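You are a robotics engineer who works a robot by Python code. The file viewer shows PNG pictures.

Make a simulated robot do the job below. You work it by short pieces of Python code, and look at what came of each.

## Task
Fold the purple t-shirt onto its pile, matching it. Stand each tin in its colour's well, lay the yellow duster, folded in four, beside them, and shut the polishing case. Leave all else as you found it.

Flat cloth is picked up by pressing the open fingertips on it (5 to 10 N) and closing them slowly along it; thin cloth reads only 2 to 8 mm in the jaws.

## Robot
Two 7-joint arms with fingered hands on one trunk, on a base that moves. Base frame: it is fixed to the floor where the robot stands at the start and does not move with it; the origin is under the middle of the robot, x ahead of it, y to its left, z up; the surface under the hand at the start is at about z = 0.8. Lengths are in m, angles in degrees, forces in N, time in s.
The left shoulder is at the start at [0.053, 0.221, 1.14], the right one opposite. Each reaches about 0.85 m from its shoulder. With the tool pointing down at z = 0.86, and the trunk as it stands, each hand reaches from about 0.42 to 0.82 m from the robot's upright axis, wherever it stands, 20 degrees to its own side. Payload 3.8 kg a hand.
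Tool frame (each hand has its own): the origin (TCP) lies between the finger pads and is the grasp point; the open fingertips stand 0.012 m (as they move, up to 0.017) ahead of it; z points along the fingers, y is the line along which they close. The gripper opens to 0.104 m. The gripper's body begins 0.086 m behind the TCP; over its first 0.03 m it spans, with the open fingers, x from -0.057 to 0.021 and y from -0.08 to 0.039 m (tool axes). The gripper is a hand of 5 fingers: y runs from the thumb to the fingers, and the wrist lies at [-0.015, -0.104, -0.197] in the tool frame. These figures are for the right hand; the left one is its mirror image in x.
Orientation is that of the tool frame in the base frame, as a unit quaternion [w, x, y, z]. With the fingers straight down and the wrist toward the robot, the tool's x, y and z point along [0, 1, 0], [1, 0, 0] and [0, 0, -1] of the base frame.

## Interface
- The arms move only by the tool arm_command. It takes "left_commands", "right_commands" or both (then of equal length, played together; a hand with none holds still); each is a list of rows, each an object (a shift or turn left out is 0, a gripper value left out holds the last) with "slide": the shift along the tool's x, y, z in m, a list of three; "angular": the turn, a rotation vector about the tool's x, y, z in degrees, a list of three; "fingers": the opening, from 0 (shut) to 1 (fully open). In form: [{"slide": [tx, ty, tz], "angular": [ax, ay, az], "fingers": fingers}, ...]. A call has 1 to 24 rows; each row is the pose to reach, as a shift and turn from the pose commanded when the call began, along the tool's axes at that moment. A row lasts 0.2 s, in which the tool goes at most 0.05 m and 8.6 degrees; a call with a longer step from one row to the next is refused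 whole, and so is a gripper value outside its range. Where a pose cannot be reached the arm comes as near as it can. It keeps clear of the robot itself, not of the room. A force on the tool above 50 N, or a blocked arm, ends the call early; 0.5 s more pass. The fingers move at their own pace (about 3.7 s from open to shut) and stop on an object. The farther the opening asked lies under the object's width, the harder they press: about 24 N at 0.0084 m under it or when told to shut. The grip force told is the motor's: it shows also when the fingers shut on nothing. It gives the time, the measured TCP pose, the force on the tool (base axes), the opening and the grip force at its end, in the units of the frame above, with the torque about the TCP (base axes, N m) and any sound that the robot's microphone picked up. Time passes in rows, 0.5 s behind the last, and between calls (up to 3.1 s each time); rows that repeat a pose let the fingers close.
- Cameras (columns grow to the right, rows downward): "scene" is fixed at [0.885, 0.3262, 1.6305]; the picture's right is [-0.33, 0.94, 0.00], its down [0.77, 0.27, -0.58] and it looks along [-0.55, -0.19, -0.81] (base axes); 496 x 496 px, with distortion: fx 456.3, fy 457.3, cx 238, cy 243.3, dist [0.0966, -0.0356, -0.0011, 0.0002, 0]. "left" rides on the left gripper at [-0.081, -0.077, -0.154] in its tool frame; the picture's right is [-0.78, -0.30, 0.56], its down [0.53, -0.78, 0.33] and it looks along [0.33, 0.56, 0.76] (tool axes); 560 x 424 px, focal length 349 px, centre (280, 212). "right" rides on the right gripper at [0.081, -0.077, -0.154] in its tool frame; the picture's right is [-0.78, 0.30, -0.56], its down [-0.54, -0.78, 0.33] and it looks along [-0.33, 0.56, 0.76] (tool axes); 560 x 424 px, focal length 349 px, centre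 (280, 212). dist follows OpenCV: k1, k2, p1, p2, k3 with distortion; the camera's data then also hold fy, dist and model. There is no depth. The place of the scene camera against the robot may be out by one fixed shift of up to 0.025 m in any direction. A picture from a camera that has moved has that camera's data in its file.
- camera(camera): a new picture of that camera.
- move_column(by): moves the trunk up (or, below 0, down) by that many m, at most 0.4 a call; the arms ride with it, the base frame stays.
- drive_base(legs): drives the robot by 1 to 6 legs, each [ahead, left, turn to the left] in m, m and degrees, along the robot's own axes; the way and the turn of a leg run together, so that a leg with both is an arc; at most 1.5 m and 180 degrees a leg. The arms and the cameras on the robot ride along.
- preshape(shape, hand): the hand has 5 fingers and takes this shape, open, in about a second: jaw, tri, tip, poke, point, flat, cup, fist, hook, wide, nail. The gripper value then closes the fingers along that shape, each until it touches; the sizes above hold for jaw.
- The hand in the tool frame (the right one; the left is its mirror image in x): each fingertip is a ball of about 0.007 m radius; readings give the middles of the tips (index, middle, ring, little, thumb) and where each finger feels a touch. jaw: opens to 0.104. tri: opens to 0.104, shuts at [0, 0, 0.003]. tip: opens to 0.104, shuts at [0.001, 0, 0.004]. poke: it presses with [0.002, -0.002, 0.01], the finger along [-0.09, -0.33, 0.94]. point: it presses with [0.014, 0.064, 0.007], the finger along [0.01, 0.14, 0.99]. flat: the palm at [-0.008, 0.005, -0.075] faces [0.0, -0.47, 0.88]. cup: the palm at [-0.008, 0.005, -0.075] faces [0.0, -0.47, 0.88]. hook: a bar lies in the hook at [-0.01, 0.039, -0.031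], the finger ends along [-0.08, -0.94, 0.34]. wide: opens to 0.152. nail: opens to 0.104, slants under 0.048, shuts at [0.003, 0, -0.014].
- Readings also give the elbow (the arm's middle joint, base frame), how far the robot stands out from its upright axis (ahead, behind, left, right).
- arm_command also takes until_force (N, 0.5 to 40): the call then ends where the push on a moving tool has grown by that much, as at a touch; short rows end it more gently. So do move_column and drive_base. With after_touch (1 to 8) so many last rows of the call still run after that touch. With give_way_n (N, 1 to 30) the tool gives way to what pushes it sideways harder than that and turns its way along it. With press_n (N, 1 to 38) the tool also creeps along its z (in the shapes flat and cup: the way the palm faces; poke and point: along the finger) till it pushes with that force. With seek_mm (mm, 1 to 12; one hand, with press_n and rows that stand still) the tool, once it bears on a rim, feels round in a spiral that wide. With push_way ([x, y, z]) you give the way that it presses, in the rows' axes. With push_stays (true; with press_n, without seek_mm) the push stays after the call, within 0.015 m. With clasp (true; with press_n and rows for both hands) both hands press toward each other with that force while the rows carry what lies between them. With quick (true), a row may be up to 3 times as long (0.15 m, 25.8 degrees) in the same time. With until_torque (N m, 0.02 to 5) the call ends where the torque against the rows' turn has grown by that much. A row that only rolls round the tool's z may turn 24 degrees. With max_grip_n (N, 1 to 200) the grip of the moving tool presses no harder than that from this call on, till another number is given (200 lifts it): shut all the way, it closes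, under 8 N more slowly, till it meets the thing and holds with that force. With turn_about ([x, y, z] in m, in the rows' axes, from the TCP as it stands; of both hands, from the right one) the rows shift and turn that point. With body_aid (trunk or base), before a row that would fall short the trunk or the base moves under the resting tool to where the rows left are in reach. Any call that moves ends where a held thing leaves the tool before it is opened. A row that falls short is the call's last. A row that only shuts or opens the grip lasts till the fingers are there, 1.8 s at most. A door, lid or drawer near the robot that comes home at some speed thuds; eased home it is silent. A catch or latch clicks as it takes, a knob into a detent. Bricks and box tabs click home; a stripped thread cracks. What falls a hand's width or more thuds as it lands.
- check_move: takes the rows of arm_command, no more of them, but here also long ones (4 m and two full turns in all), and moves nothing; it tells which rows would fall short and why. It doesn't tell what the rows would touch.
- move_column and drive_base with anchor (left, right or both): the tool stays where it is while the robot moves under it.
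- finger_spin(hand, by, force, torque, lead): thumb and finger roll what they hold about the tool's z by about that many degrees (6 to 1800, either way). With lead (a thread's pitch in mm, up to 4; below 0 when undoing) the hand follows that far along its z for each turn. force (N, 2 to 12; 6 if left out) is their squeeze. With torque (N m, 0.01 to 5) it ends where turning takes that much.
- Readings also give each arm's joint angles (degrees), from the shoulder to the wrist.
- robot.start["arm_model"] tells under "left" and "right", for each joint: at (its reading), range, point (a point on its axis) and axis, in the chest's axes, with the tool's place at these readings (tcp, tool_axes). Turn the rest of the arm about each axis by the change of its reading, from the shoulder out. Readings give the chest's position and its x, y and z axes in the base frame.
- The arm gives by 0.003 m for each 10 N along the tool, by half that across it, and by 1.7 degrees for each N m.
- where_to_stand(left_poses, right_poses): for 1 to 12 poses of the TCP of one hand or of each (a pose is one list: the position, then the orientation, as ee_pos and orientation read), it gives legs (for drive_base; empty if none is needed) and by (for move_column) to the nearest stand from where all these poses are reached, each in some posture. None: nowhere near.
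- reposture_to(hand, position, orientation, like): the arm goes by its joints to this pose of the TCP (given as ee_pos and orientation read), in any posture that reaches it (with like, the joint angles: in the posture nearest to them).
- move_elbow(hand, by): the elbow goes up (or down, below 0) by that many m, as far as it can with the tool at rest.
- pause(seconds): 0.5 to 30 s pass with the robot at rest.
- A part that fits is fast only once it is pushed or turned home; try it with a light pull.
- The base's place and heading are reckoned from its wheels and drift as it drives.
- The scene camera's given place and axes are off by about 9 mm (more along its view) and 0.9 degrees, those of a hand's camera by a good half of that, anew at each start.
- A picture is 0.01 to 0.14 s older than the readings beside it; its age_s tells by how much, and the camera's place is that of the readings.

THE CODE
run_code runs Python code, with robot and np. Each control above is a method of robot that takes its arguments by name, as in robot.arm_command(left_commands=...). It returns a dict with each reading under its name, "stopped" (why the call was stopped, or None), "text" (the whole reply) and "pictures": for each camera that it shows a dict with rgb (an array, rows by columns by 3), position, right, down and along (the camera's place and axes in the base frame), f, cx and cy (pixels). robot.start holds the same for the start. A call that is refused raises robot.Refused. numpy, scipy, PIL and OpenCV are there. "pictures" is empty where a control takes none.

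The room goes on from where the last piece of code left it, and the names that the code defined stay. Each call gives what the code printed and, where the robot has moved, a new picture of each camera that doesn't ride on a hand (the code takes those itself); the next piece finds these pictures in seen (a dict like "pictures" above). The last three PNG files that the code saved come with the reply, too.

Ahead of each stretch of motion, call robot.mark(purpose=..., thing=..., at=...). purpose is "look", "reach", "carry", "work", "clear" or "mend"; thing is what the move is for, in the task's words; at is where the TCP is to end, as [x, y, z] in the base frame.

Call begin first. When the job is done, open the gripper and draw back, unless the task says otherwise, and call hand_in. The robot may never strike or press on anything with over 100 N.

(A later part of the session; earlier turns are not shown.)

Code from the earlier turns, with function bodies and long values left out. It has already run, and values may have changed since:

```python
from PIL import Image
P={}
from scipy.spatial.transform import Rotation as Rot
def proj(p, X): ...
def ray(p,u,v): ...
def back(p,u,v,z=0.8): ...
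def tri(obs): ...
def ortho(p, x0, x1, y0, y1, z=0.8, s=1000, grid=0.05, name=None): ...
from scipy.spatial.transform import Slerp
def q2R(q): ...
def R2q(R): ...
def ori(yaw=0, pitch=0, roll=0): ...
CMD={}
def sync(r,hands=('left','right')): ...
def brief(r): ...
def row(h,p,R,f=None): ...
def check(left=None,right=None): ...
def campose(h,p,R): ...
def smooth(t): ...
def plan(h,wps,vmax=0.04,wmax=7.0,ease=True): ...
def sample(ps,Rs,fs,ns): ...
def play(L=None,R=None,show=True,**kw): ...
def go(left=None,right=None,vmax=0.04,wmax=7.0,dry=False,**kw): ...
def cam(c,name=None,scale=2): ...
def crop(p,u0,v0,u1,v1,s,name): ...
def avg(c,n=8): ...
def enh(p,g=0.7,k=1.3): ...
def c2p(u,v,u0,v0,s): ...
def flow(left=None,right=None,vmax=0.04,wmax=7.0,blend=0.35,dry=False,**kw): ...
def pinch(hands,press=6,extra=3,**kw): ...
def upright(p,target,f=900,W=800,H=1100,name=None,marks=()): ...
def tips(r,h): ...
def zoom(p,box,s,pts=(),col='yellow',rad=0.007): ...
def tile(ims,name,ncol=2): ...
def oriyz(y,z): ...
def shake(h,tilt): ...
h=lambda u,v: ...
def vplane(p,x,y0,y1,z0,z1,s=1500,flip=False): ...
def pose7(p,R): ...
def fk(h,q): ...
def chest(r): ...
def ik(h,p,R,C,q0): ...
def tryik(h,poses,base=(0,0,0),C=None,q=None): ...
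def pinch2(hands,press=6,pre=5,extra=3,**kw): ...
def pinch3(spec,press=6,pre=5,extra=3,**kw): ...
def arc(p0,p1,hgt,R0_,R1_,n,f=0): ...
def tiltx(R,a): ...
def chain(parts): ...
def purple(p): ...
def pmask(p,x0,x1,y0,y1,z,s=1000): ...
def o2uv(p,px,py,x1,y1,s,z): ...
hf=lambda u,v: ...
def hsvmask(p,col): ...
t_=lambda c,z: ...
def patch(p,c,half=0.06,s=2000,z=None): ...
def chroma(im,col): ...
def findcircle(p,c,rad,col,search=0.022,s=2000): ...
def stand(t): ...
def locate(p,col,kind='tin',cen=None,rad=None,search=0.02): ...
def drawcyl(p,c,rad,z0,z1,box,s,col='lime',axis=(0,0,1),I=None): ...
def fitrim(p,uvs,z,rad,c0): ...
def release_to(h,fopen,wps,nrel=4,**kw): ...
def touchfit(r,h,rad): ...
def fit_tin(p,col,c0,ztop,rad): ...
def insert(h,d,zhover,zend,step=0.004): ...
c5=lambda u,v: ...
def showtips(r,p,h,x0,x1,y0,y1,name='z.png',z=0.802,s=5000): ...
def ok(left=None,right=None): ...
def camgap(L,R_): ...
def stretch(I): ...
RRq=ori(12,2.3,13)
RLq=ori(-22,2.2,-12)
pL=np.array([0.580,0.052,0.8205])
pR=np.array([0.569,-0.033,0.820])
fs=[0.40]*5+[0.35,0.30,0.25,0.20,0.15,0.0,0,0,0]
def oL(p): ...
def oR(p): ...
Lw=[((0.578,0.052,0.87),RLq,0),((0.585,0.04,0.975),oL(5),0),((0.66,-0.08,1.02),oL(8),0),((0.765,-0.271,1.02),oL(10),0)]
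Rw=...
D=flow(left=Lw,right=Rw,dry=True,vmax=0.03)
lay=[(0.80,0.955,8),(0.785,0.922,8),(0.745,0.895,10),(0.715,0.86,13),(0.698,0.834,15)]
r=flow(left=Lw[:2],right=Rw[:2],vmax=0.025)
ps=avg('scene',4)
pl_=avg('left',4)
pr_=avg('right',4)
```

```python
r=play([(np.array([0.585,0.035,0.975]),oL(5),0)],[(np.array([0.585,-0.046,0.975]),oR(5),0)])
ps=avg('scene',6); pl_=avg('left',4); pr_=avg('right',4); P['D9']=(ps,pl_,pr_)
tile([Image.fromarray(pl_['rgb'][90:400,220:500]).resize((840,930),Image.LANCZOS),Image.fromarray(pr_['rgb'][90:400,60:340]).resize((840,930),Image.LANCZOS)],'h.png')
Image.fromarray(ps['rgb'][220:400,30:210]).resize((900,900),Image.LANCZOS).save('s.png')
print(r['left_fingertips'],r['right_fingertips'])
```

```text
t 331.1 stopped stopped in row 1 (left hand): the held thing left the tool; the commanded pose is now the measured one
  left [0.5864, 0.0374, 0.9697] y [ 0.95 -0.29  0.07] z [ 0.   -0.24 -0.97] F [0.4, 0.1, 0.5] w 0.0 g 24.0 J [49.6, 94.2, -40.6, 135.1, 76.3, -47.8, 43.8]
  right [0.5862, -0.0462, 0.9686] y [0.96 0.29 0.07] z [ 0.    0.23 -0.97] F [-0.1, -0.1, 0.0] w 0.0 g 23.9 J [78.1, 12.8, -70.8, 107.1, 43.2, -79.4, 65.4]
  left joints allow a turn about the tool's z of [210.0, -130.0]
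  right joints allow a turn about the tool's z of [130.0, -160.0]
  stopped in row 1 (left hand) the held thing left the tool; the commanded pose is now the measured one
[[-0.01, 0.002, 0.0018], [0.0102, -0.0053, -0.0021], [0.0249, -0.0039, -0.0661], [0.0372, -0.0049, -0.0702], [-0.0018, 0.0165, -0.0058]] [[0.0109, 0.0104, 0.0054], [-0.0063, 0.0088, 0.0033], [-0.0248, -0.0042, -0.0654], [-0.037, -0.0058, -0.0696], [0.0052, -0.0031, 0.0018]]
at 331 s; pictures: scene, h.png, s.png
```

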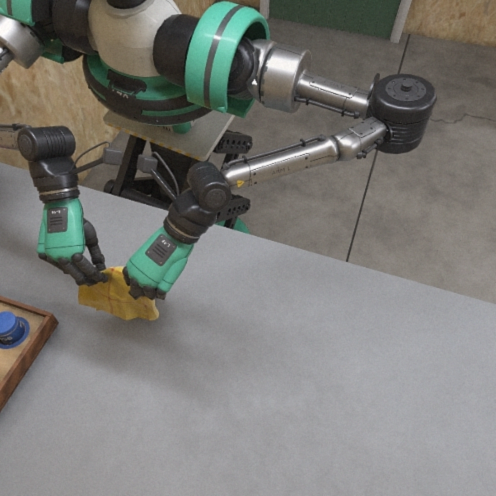

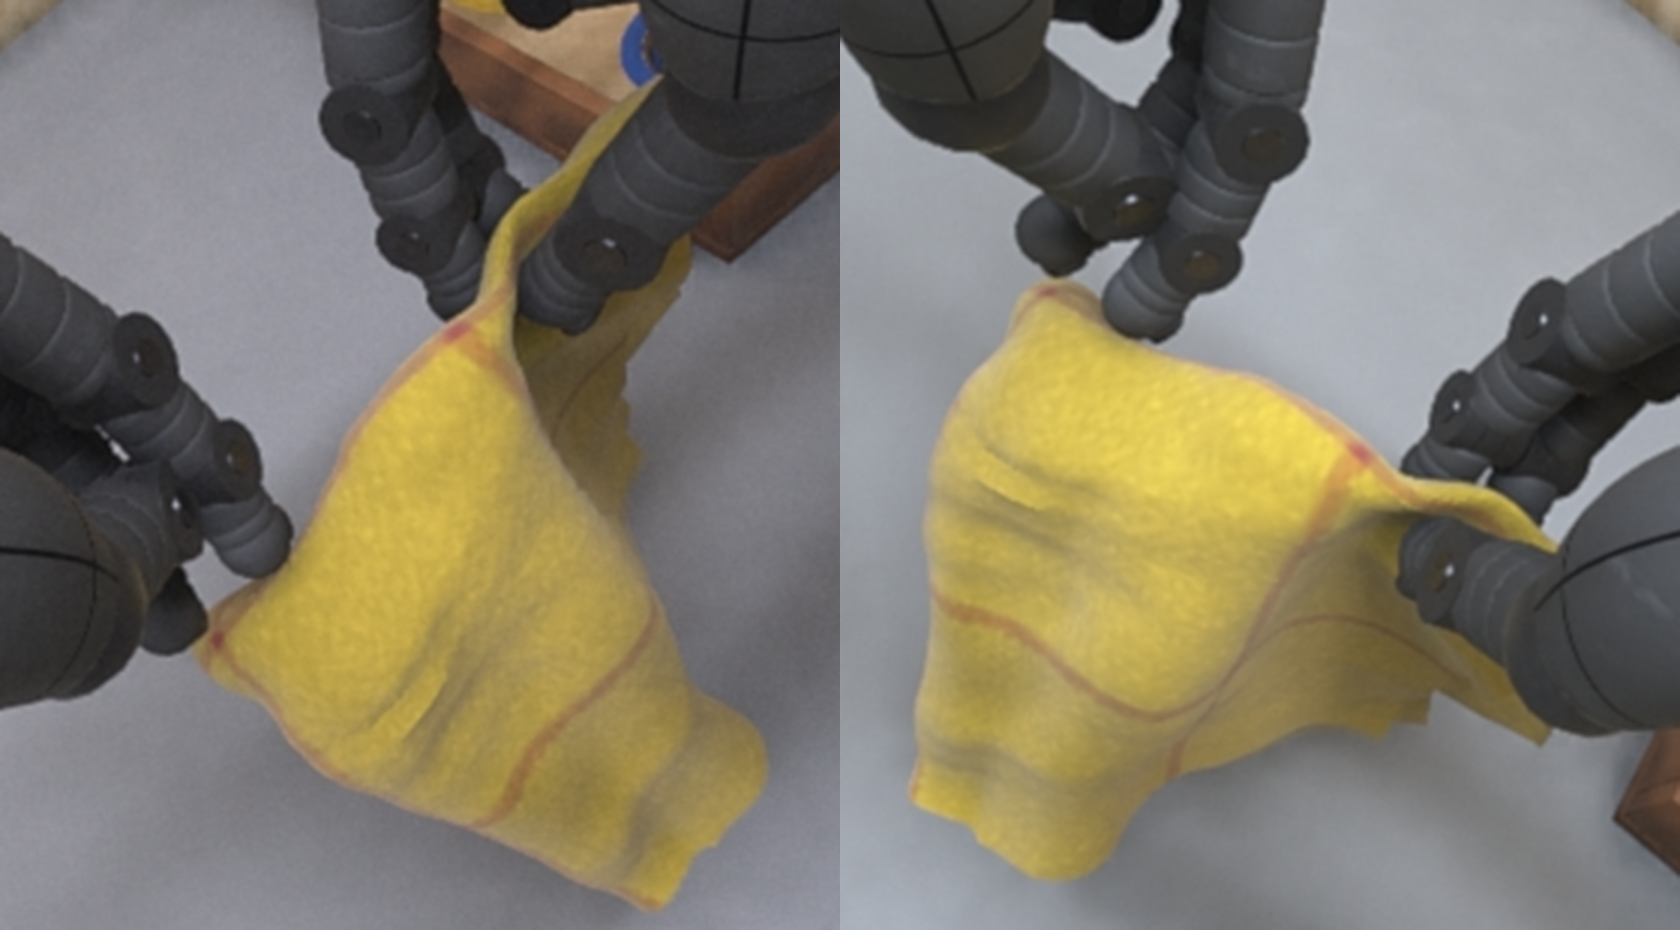

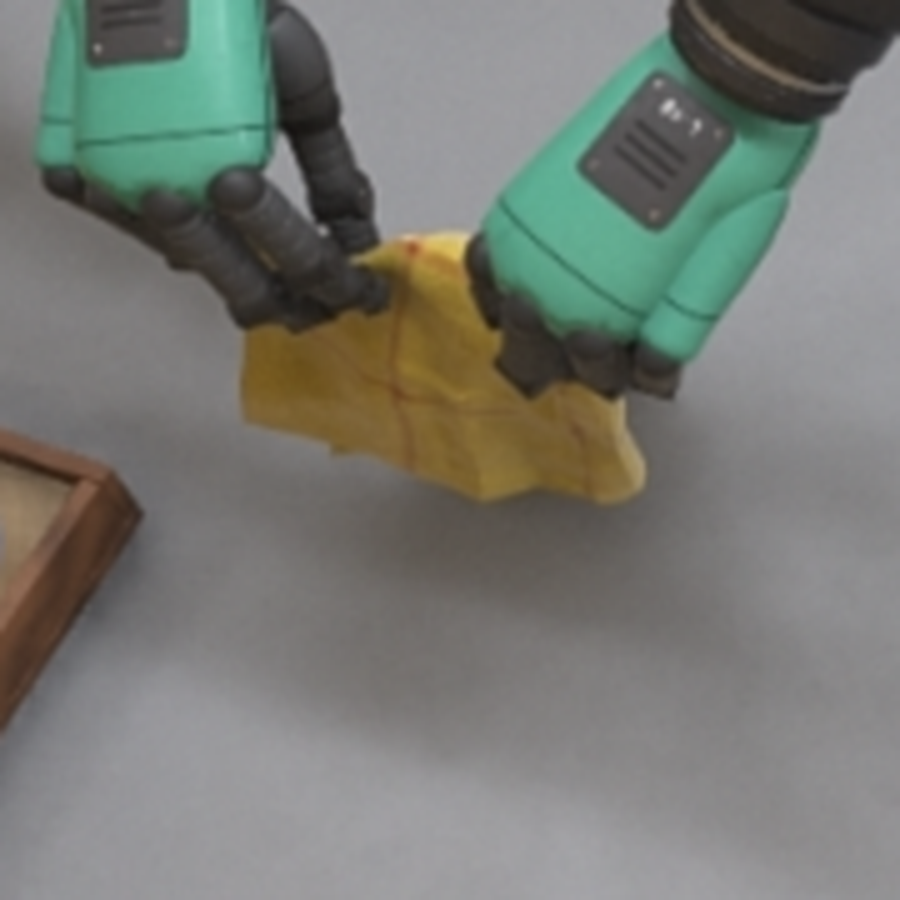

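```python
def t2(l,r_): return tri([(pl_,220+l[0]/3,90+l[1]/3),(pr_,60+(r_[0]-840)/3,90+r_[1]/3)])
TL=tips(r,'left'); TR=tips(r,'right')
for nm,l,q,ref in [('Lindex',(252,540),(1142,305),TL[0]),('Lmid',(175,620),(1050,238),TL[1]),('Rthumb',(555,290),(1432,575),TR[4]),('centre',(218,637),(1049,292),None),('quarter',(457,328),(1359,454),None),('nearQ fold',(490,822),(935,597),None),('near corner',(655,908),(915,795),None),('pleat',(765,760),(1050,875),None)]:
    X,e=t2(l,q); print(nm,np.round(X,4),e,None if ref is None else np.round(ref-X,4))
print(np.round(TL,4)); print(np.round(TR,4))
print(pl_['position'],pr_['position'])
```

```text
Lindex [0.5704 0.0244 0.9847] [array([1.5, 1.8]), array([ 1.6, -1.8])] [ 0.0149  0.0027 -0.0143]
Lmid [0.5683 0.0417 0.9855] [array([1.2, 1.4]), array([ 1.3, -1.4])] [ 0.0161  0.0072 -0.0164]
Rthumb [ 0.567  -0.0376  0.9871] [array([3.4, 3.2]), array([ 2.8, -3.9])] [ 0.0147 -0.0042 -0.0193]
centre [0.5662 0.0389 0.9755] [array([1.3, 1.5]), array([ 1.4, -1.5])] None
quarter [ 0.5651 -0.0183  1.0022] [array([2.1, 2.2]), array([ 2. , -2.5])] None
nearQ fold [0.5294 0.0245 0.9314] [array([-0., -0.]), array([-0.,  0.])] None
near corner [0.5099 0.0107 0.8784] [array([-1.2, -1.4]), array([-1.3,  1.2])] None
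pleat [ 0.5125 -0.0213  0.9063] [array([0. , 0.1]), array([ 0.1, -0.1])] None
[[0.5853 0.0271 0.9704]
 [0.5844 0.0489 0.969 ]
 [0.5899 0.0774 1.0279]
 [0.5926 0.0901 1.029 ]
 [0.6016 0.0323 0.977 ]]
[[ 0.5929 -0.0318  0.9665]
 [ 0.5965 -0.0488  0.9646]
 [ 0.5894 -0.0856  1.0264]
 [ 0.5915 -0.0984  1.0277]
 [ 0.5817 -0.0418  0.9678]]
[0.4877 0.0209 1.1324] [ 0.4883 -0.0292  1.1295]
at 331 s; pictures: none, as the robot has not moved
```

```python
RLg=ori(-12,5,-19)
robot.mark(purpose='mend',thing='yellow duster',at=[0.581,0.029,0.953])
pL,RL=CMD['left']
sl=Slerp([0,1],Rot.concatenate([RL,RLg]))
L=[(np.array([0.585,0.037,0.977]),sl(0.2),0.38),(np.array([0.583,0.035,0.981]),sl(0.4),0.38),(np.array([0.582,0.034,0.982]),sl(0.6),0.38),(np.array([0.581,0.034,0.982]),sl(0.8),0.38),(np.array([0.581,0.034,0.980]),RLg,0.38),(np.array([0.581,0.033,0.974]),RLg,0.38),(np.array([0.581,0.031,0.964]),RLg,0.38),(np.array([0.581,0.029,0.955]),RLg,0.38)]
r=play(L,None)
ps=avg('scene',4); pl_=avg('left',4); pr_=avg('right',4)
tile([Image.fromarray(pl_['rgb'][90:400,220:500]).resize((840,930),Image.LANCZOS),Image.fromarray(pr_['rgb'][90:400,60:340]).resize((840,930),Image.LANCZOS)],'h.png')
print(np.round(tips(r,'left'),4))
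```

```text
t 333.5 stopped None
  left [0.5811, 0.0286, 0.9552] y [ 0.97 -0.21  0.09] z [ 0.02 -0.34 -0.94] F [-0.4, 0.2, 0.4] w 0.0416 g 0.0 J [47.6, 97.0, -44.1, 137.2, 71.0, -40.0, 54.0]
  right [0.5861, -0.0464, 0.9687] y [0.96 0.29 0.07] z [ 0.    0.23 -0.97] F [0.0, -0.1, 0.1] w 0.0 g 24.0 J [78.1, 12.8, -70.8, 107.1, 43.2, -79.4, 65.4]
  left joints allow a turn about the tool's z of [20.0, -120.0]
[[0.6053 0.0127 0.957 ]
 [0.6093 0.0301 0.9502]
 [0.579  0.0711 0.9984]
 [0.5812 0.0854 1.0008]
 [0.5538 0.0343 0.9513]]
at 333 s; pictures: scene, h.png
```

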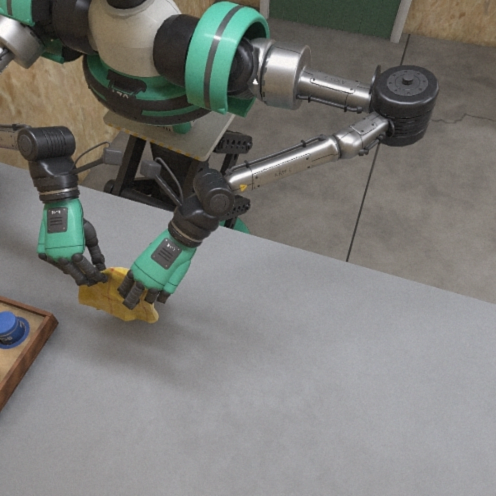

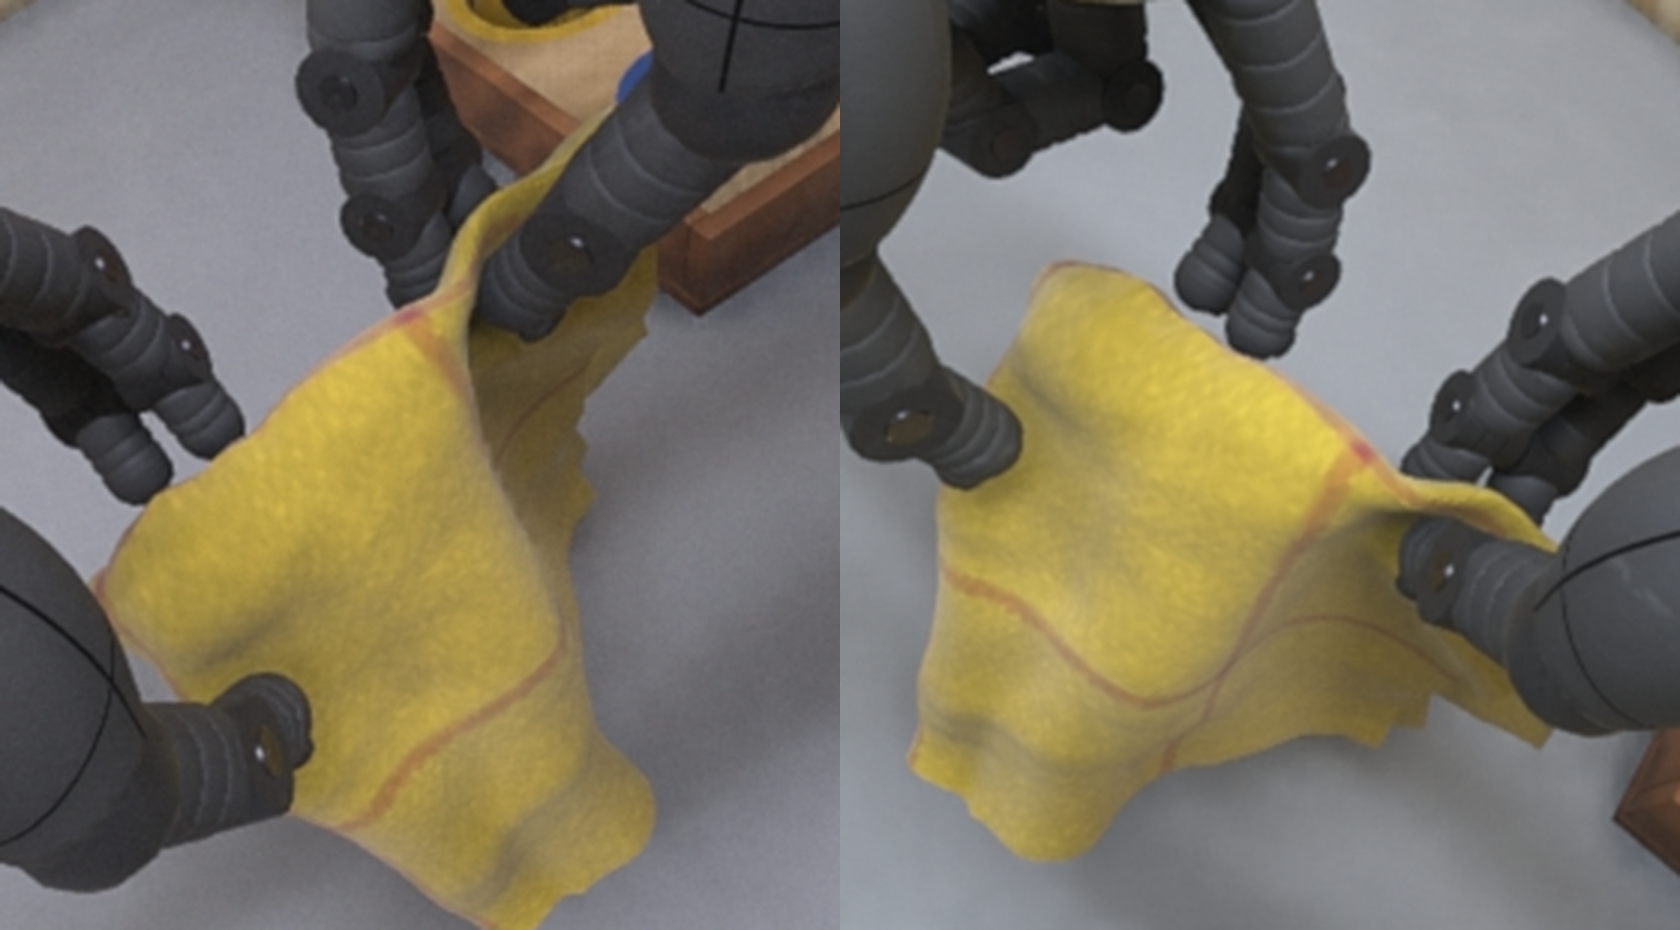

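```python
TL=tips(r,'left')
for nm,l,q,ref in [('Lindex',(205,422),(1260,322),TL[0]),('Lmid',(135,468),(1208,280),TL[1]),('Lthumb',(265,720),(980,440),TL[4]),('centre',(100,586),(1060,263),None),('quarter',(407,318),(1359,454),None),('nearQ fold',(345,826),(943,568),None)]:
    X,e=t2(l,q); print(nm,np.round(X,4),e,None if ref is None else np.round(ref-X,4))
```

```text
Lindex [0.5862 0.012  0.9774] [array([0.8, 0.8]), array([ 0.5, -1. ])] [ 0.0191  0.0007 -0.0205]
Lmid [0.5906 0.026  0.9706] [array([1.2, 1.2]), array([ 0.8, -1.4])] [ 0.0187  0.0041 -0.0204]
Lthumb [0.5434 0.0295 0.9658] [array([0.2, 0.2]), array([ 0.2, -0.2])] [ 0.0104  0.0048 -0.0145]
centre [0.5685 0.0396 0.9807] [array([1.2, 1.2]), array([ 0.8, -1.4])] None
quarter [ 0.5657 -0.018   1.0001] [array([1.4, 1.3]), array([ 0.9, -1.7])] None
nearQ fold [0.5352 0.0291 0.9259] [array([0.3, 0.3]), array([ 0.2, -0.3])] None
at 333 s; pictures: none, as the robot has not moved
```

```python
pL,RL=CMD['left']
r=play([(pL,RLg,0.0)]*3,None,max_grip_n=12)
ps=avg('scene',4); pl_=avg('left',4); pr_=avg('right',4)
tile([Image.fromarray(pl_['rgb'][90:424,220:500]).resize((840,1002),Image.LANCZOS),Image.fromarray(pr_['rgb'][90:424,60:340]).resize((840,1002),Image.LANCZOS)],'h.png')
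print(r['left_fingertips'],r['right_fingertips'])
```

```text
t 336.8 stopped None
  left [0.5812, 0.0281, 0.9556] y [ 0.97 -0.2   0.09] z [ 0.02 -0.34 -0.94] F [0.9, -2.5, 1.3] w 0.0 g 12.3 J [47.6, 96.9, -44.0, 137.2, 70.9, -40.1, 54.2]
  right [0.5857, -0.0456, 0.9683] y [0.96 0.29 0.07] z [ 0.    0.23 -0.97] F [-1.3, 2.7, -0.8] w 0.0002 g 24.2 J [78.1, 12.8, -70.8, 107.1, 43.2, -79.3, 65.4]
  left_mean force [0.21, -0.72, 0.88]
  right_mean force [-0.49, 0.95, -0.21]
  left joints allow a turn about the tool's z of [20.0, -120.0]
[[-0.0111, 0.0038, 0.0048], [0.0125, -0.0017, 0.0032], [0.025, -0.0076, -0.0625], [0.0364, -0.0084, -0.0696], [-0.002, -0.0098, 0.004]] [[0.0061, 0.0122, 0.0053], [-0.0066, 0.0075, 0.0039], [-0.0248, -0.0042, -0.0654], [-0.037, -0.0058, -0.0696], [0.0025, -0.0041, 0.0012]]
at 337 s; pictures: scene, h.png
```

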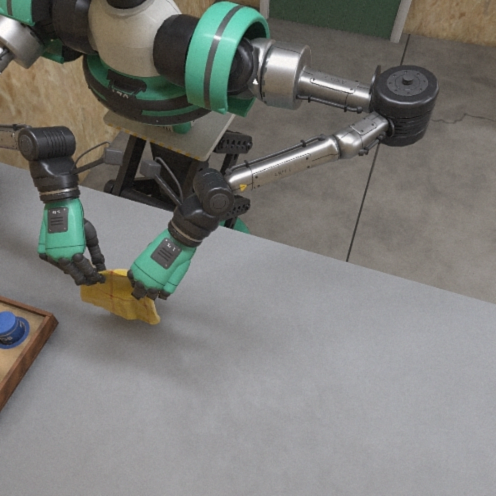

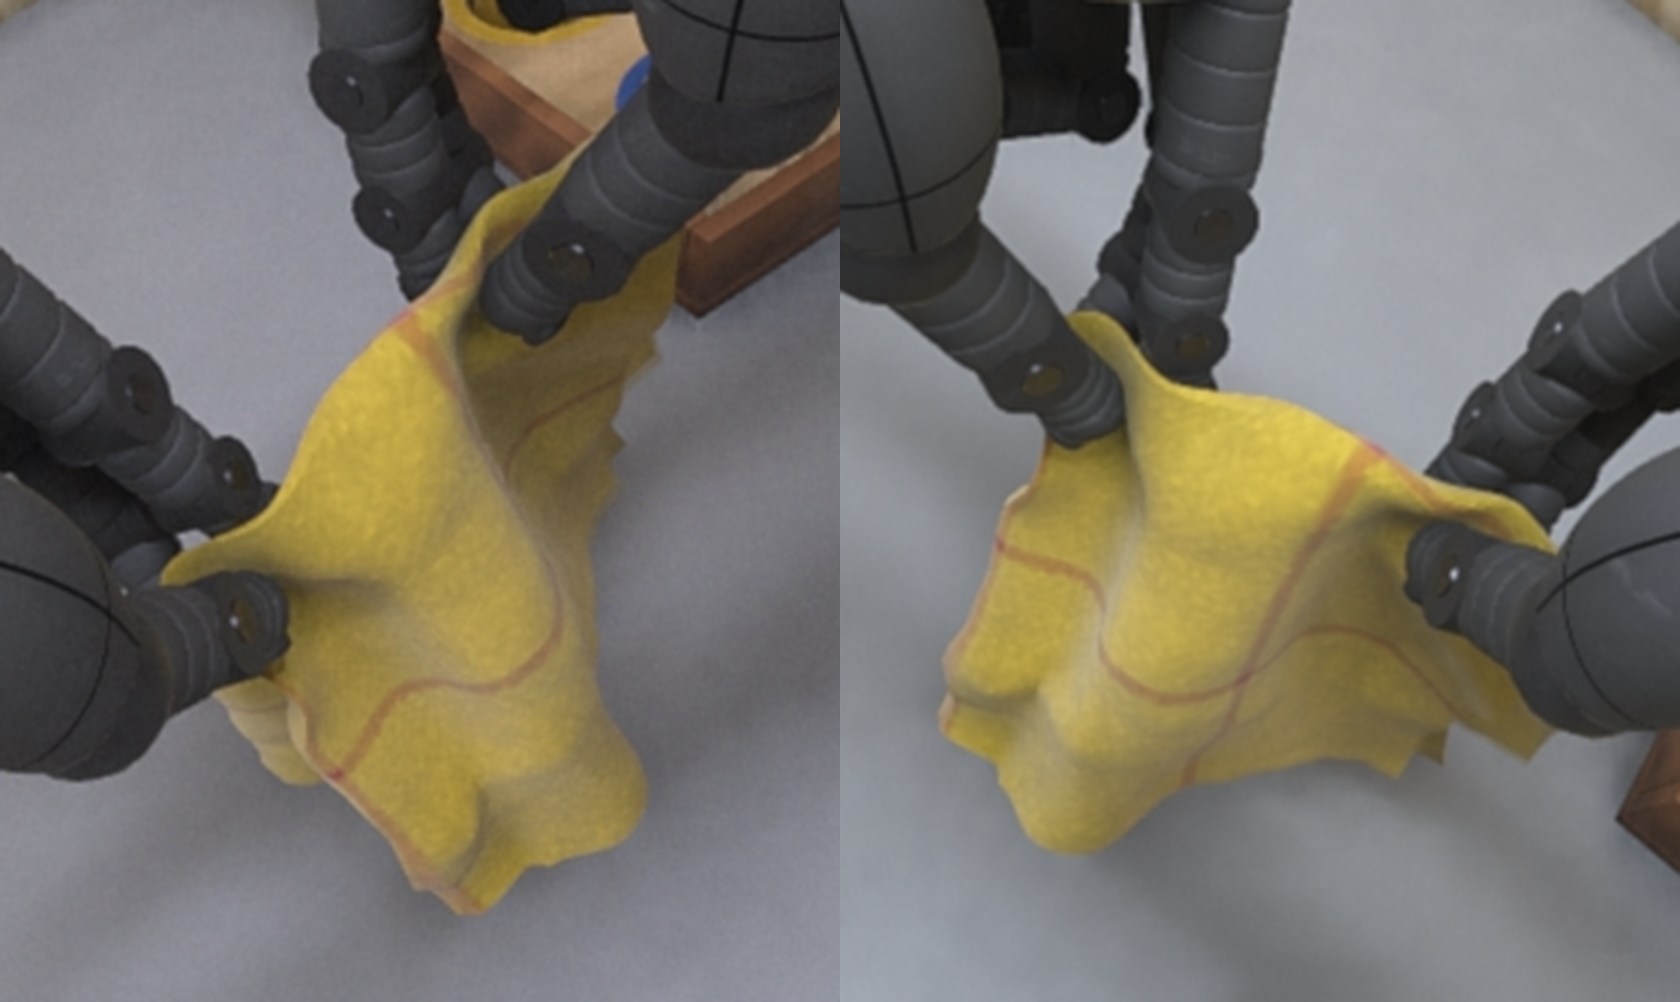

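```python
def oL(p): return ori(-19,p,-13)
def oR(p): return ori(17,p,13)
Lw=[((0.592,0.0195,0.988),oL(7),0),((0.66,-0.08,1.025),oL(9),0),((0.765,-0.281,1.025),oL(10),0)]
Rw=[((0.593,-0.0505,0.988),oR(7),0),((0.66,-0.150,1.025),oR(9),0),((0.765,-0.351,1.025),oR(10),0)]
D=flow(left=Lw,right=Rw,dry=True,vmax=0.025); print(len(D['left']),camgap(D['left'],D['right']))
print([round(float(np.linalg.norm(a[0]-b[0])),4) for a,b in zip(D['left'],D['right'])])
t=ok(D['left'][:24],D['right'][:24]); print(t[:100])
if t.startswith('every'):
    robot.mark(purpose='carry',thing='yellow duster',at=[0.765,-0.351,1.025])
    r=play(D['left'],D['right'])
    print(r['right_elbow'],r['left_elbow'],r['stands out'])
    ps=avg('scene',2); pl_=avg('left',3); pr_=avg('right',3); P['D10']=(ps,pl_,pr_)
    tile([Image.fromarray(pl_['rgb']).resize((840,636),Image.LANCZOS),Image.fromarray(pr_['rgb']).resize((840,636),Image.LANCZOS)],'h.png')
```

```text
18 [0.051, 0.048, 0.047, 0.047, 0.047, 0.048, 0.049, 0.049, 0.049, 0.049, 0.05, 0.05, 0.05, 0.05, 0.05, 0.051, 0.051, 0.051]
[0.0753, 0.0723, 0.0705, 0.07, 0.07, 0.07, 0.07, 0.07, 0.07, 0.07, 0.07, 0.07, 0.07, 0.07, 0.07, 0.07, 0.07, 0.07]
every row is in reach
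left fingertips at the last pose, as now bent (base frame): [[0.765, -0.294, 1
t 342.4 stopped None
  left [0.765, -0.2815, 1.025] y [ 0.93 -0.32  0.18] z [ 0.09 -0.27 -0.96] F [0.2, 0.2, 0.5] w 0.0 g 12.0 J [81.7, 13.1, -57.0, 77.0, 43.0, -69.8, 45.5]
  right [0.7636, -0.351, 1.0258] y [0.94 0.29 0.17] z [ 0.1   0.27 -0.96] F [-0.1, 0.0, -0.3] w 0.0002 g 23.9 J [80.3, 36.8, -52.8, 78.4, 74.2, -63.2, 11.1]
  left joints allow a turn about the tool's z of [80.0, -80.0]
  right joints allow a turn about the tool's z of [120.0, -60.0]
[0.3591, -0.553, 1.0831] [0.487, 0.076, 1.0749] [0.71, 0.37, 0.34, 0.46]
at 342 s; pictures: scene, h.png
```

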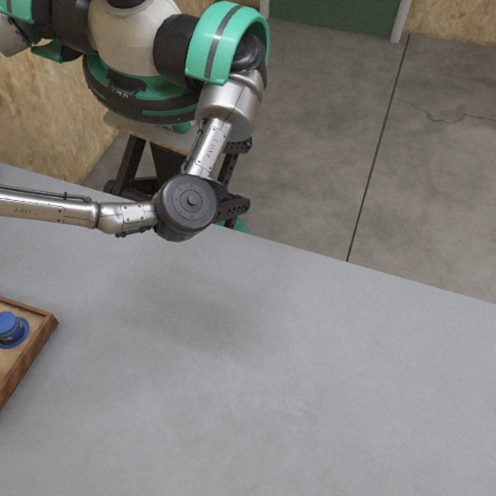

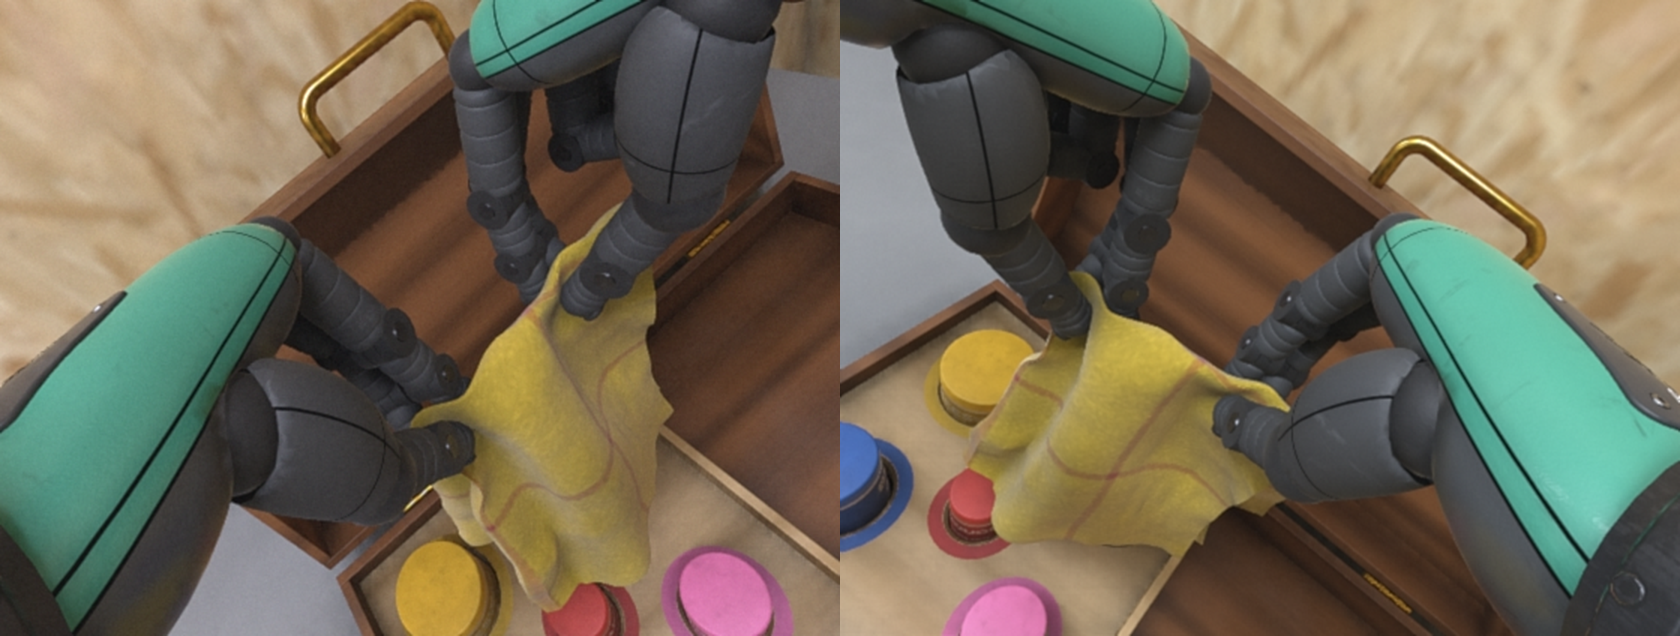

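```python
robot.mark(purpose='carry',thing='yellow duster',at=[0.765,-0.511,1.025])
r=robot.drive_base(legs=[[0.0214,-0.1586,0]]); sync(r); brief(r); print(r['robot x, y, heading'])
ps=avg('scene',2); pl_=avg('left',4); pr_=avg('right',4); P['D11']=(ps,pl_,pr_)
tile([Image.fromarray(pl_['rgb']).resize((840,636),Image.LANCZOS),Image.fromarray(pr_['rgb']).resize((840,636),Image.LANCZOS)],'h.png')
tile([ortho(p,0.60,0.92,-0.66,-0.28,0.84,2200,0.05) for p in (pl_,pr_)],'o.png',2)
```

```text
t 344.5 stopped None
  left [0.7638, -0.4444, 1.0252] y [ 0.93 -0.32  0.18] z [ 0.09 -0.27 -0.96] F [0.3, 0.1, 0.5] w 0.0 g 12.1 J [81.7, 13.1, -57.0, 77.0, 43.0, -69.8, 45.5]
  right [0.7628, -0.5143, 1.0256] y [0.94 0.28 0.17] z [ 0.1   0.27 -0.96] F [0.3, 0.0, -0.1] w 0.0002 g 24.0 J [80.2, 36.8, -52.9, 78.2, 74.2, -63.1, 11.1]
[0.1151, -0.3016, -8.1]
at 344 s; pictures: scene, h.png, o.png
```

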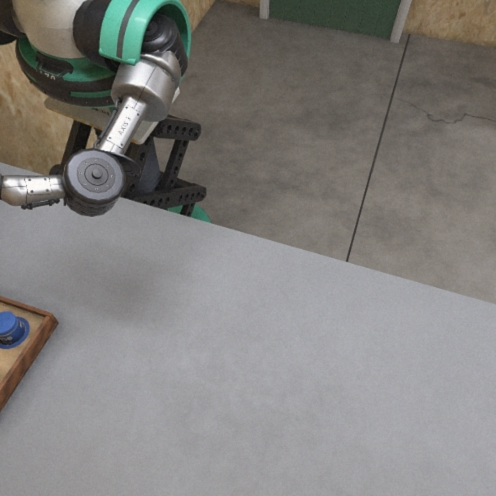

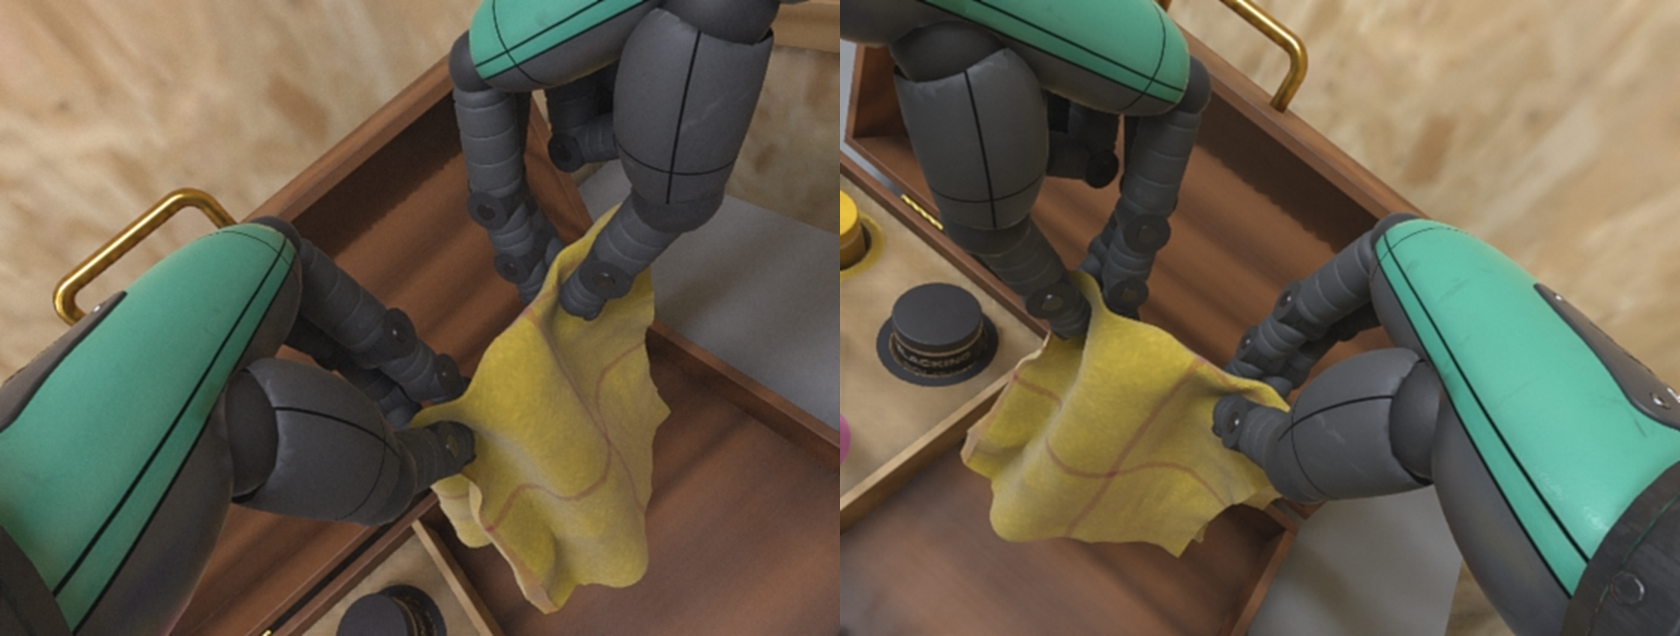

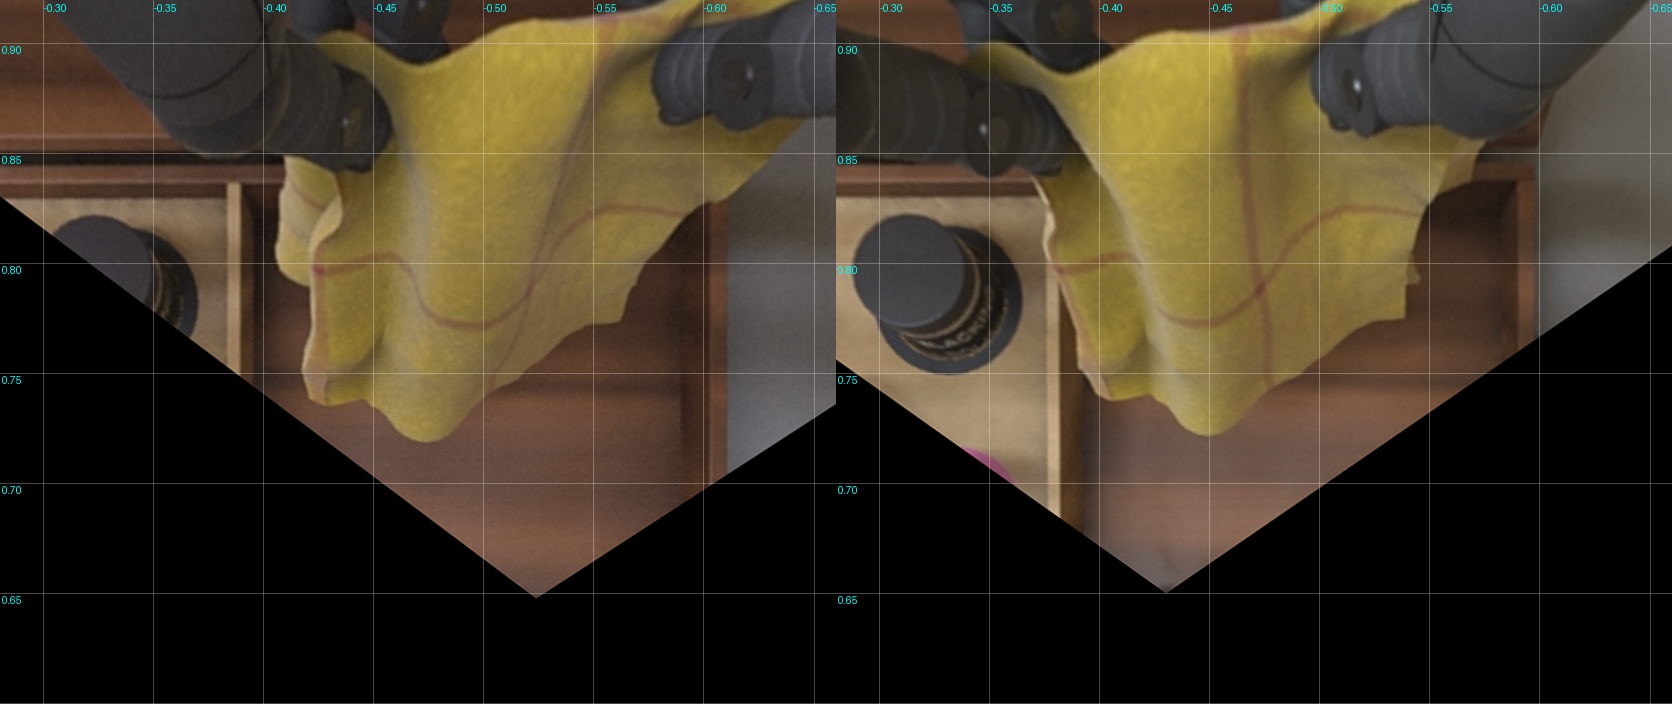

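```python
RL0=CMD['left'][1]; RR0=CMD['right'][1]
def pz(R,th): return Rot.from_euler('y',-th,degrees=True)*R
yL,yR=-0.4445,-0.5145
def WW(lst): return [((x+0.001,yL,z),pz(RL0,th),0) for x,z,th in lst],[((x,yR,z),pz(RR0,th),0) for x,z,th in lst]
a,b=WW([(0.795,0.965,27),(0.785,0.925,27),(0.745,0.89,25),(0.72,0.86,20),(0.703,0.838,15)])
print(ok(a,b)[:500])
robot.mark(purpose='carry',thing='yellow duster',at=[0.703,-0.5145,0.838])
r=flow(left=a[:1],right=b[:1],vmax=0.02,wmax=5)
print(r['right_elbow'],r['left_elbow'])
pl_=avg('left',4); pr_=avg('right',4); P['D12']=(None,pl_,pr_)
tile([Image.fromarray(pl_['rgb']).resize((840,636),Image.LANCZOS),Image.fromarray(pr_['rgb']).resize((840,636),Image.LANCZOS)],'h.png')
tile([ortho(p,0.60,0.92,-0.66,-0.28,0.84,2200,0.05) for p in (pl_,pr_)],'o.png',2)
```

```text
every row is in reach
left fingertips at the last pose, as now bent (base frame): [[0.704, -0.456, 0.837], [0.708, -0.437, 0.833], [0.688, -0.403, 0.893], [0.69, -0.39, 0.895], [0.696, -0.445, 0.831]]
right fingertips at the last pose, as now bent (base frame): [[0.713, -0.505, 0.839], [0.713, -0.519, 0.836], [0.687, -0.557, 0.891], [0.688, -0.57, 0.893], [0.699, -0.513, 0.835]]
t 346.6 stopped None
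  left [0.796, -0.4447, 0.9646] y [ 0.75 -0.32  0.58] z [ 0.51 -0.27 -0.81] F [-0.2, 0.0, 0.6] w 0.0 g 11.7 J [68.6, 17.9, -63.9, 84.8, 5.8, -48.7, 58.2]
  right [0.7946, -0.5143, 0.9647] y [0.76 0.29 0.58] z [ 0.52  0.27 -0.81] F [0.1, 0.3, -0.1] w 0.0002 g 24.2 J [62.0, 41.4, -51.2, 86.8, 58.6, -27.2, 7.4]
  left joints allow a turn about the tool's z of [40.0, -110.0]
  right joints allow a turn about the tool's z of [170.0, 0.0]
[0.314, -0.7291, 1.0191] [0.463, -0.061, 1.0131]
at 347 s; pictures: scene, h.png, o.png
```

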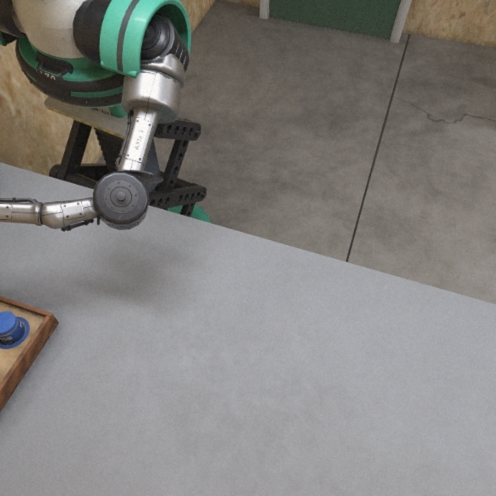

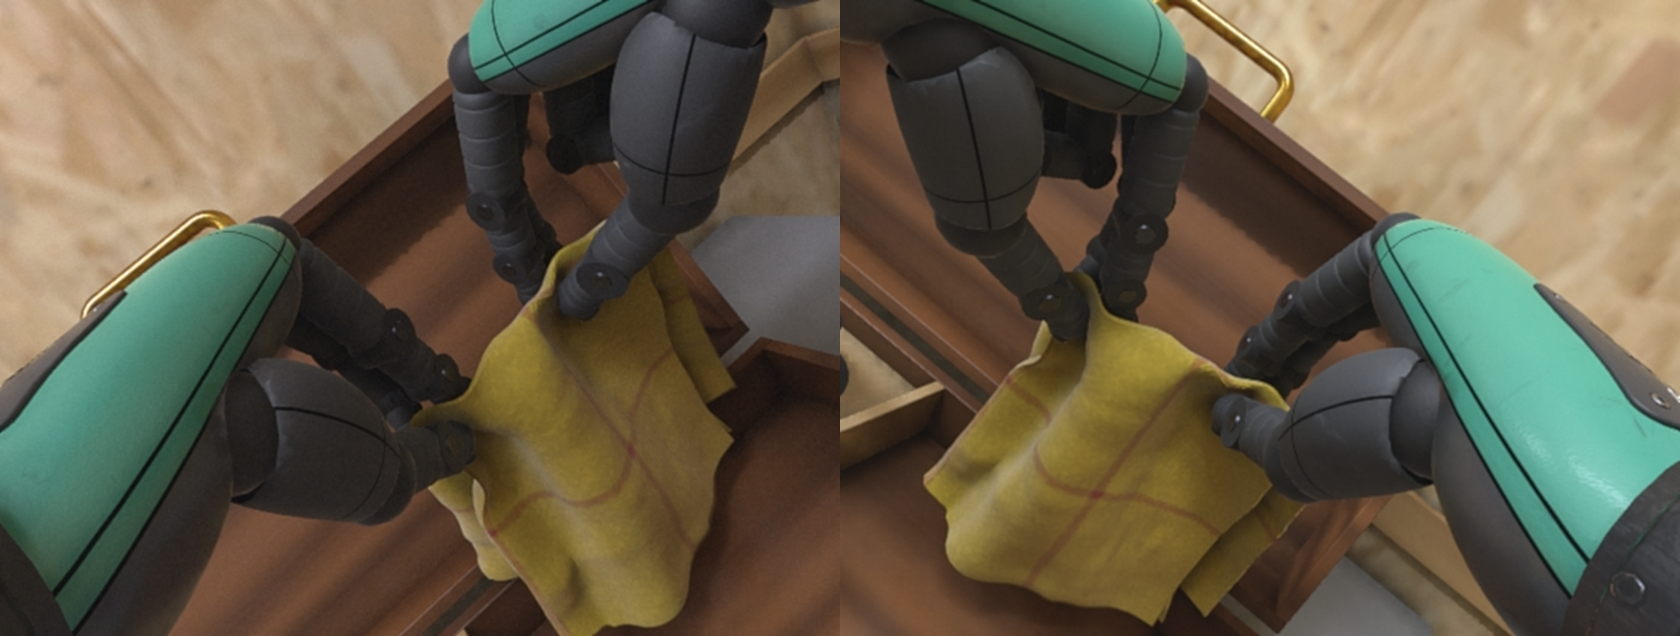

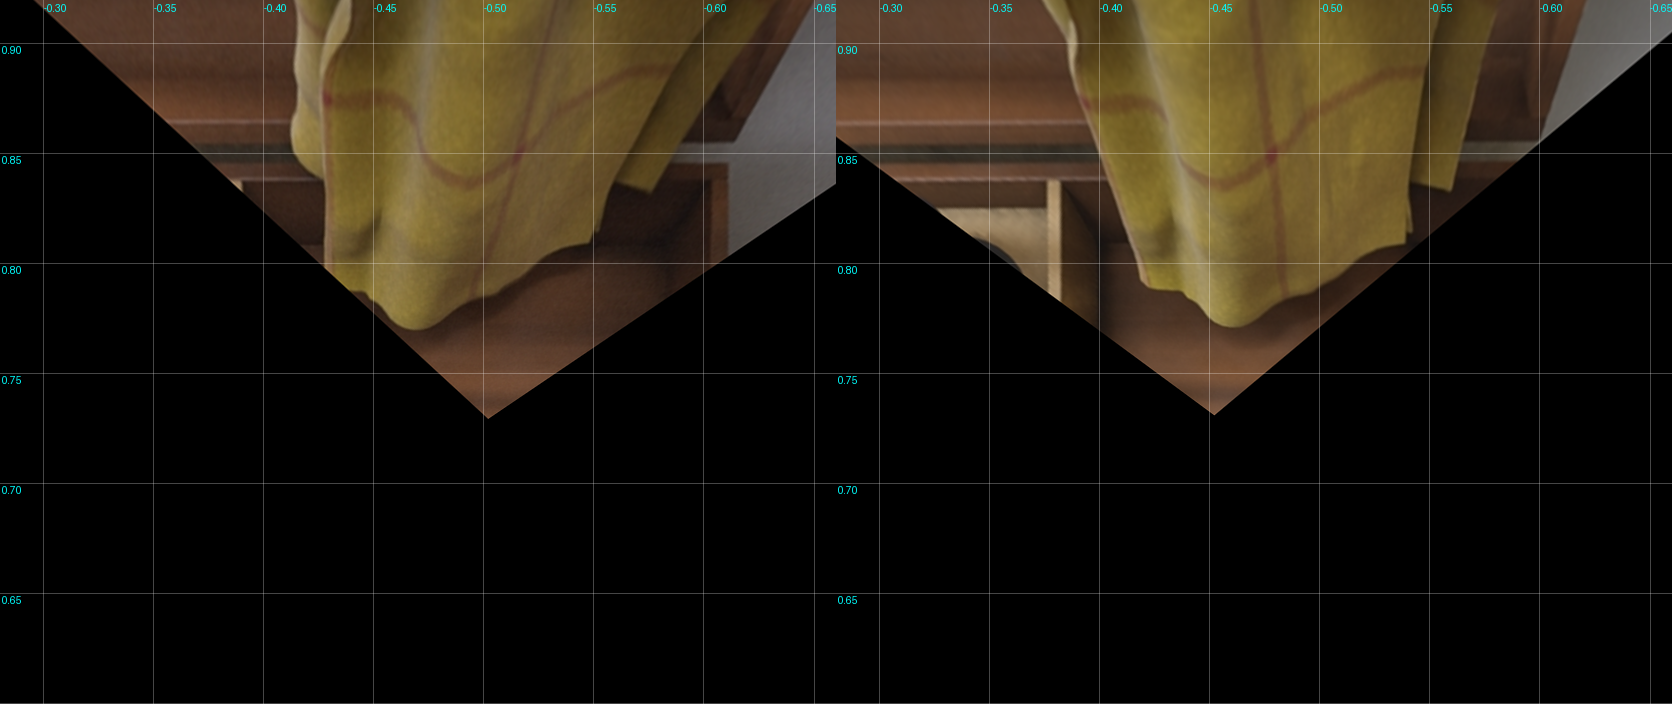

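```python
a,b=WW([(0.808,0.945,30),(0.797,0.929,30),(0.77,0.921,29),(0.742,0.905,27)])
r=flow(left=a,right=b,vmax=0.014,wmax=5)
print(r['right_elbow'],r['left_elbow'])
pl_=avg('left',4); pr_=avg('right',4); P['D13']=(None,pl_,pr_)
tile([Image.fromarray(pl_['rgb']).resize((840,636),Image.LANCZOS),Image.fromarray(pr_['rgb']).resize((840,636),Image.LANCZOS)],'h.png')
tile([ortho(p,0.60,0.92,-0.66,-0.28,0.81,2200,0.05) for p in (pl_,pr_)],'o.png',2)
```

```text
t 349.4 stopped None
  left [0.7428, -0.4446, 0.905] y [ 0.75 -0.32  0.58] z [ 0.51 -0.27 -0.81] F [0.2, -0.2, 0.5] w 0.0 g 12.1 J [59.4, 20.6, -66.4, 93.6, -5.6, -51.5, 65.7]
  right [0.742, -0.515, 0.9047] y [0.76 0.28 0.59] z [ 0.53  0.26 -0.81] F [-0.2, 0.2, -0.5] w 0.0002 g 23.8 J [47.0, 46.3, -45.9, 97.3, 46.5, -23.0, 14.7]
  left joints allow a turn about the tool's z of [70.0, -150.0]
  right joints allow a turn about the tool's z of [220.0, 0.0]
[0.2631, -0.742, 0.9859] [0.4369, -0.0439, 0.9738]
at 350 s; pictures: scene, h.png, o.png
```

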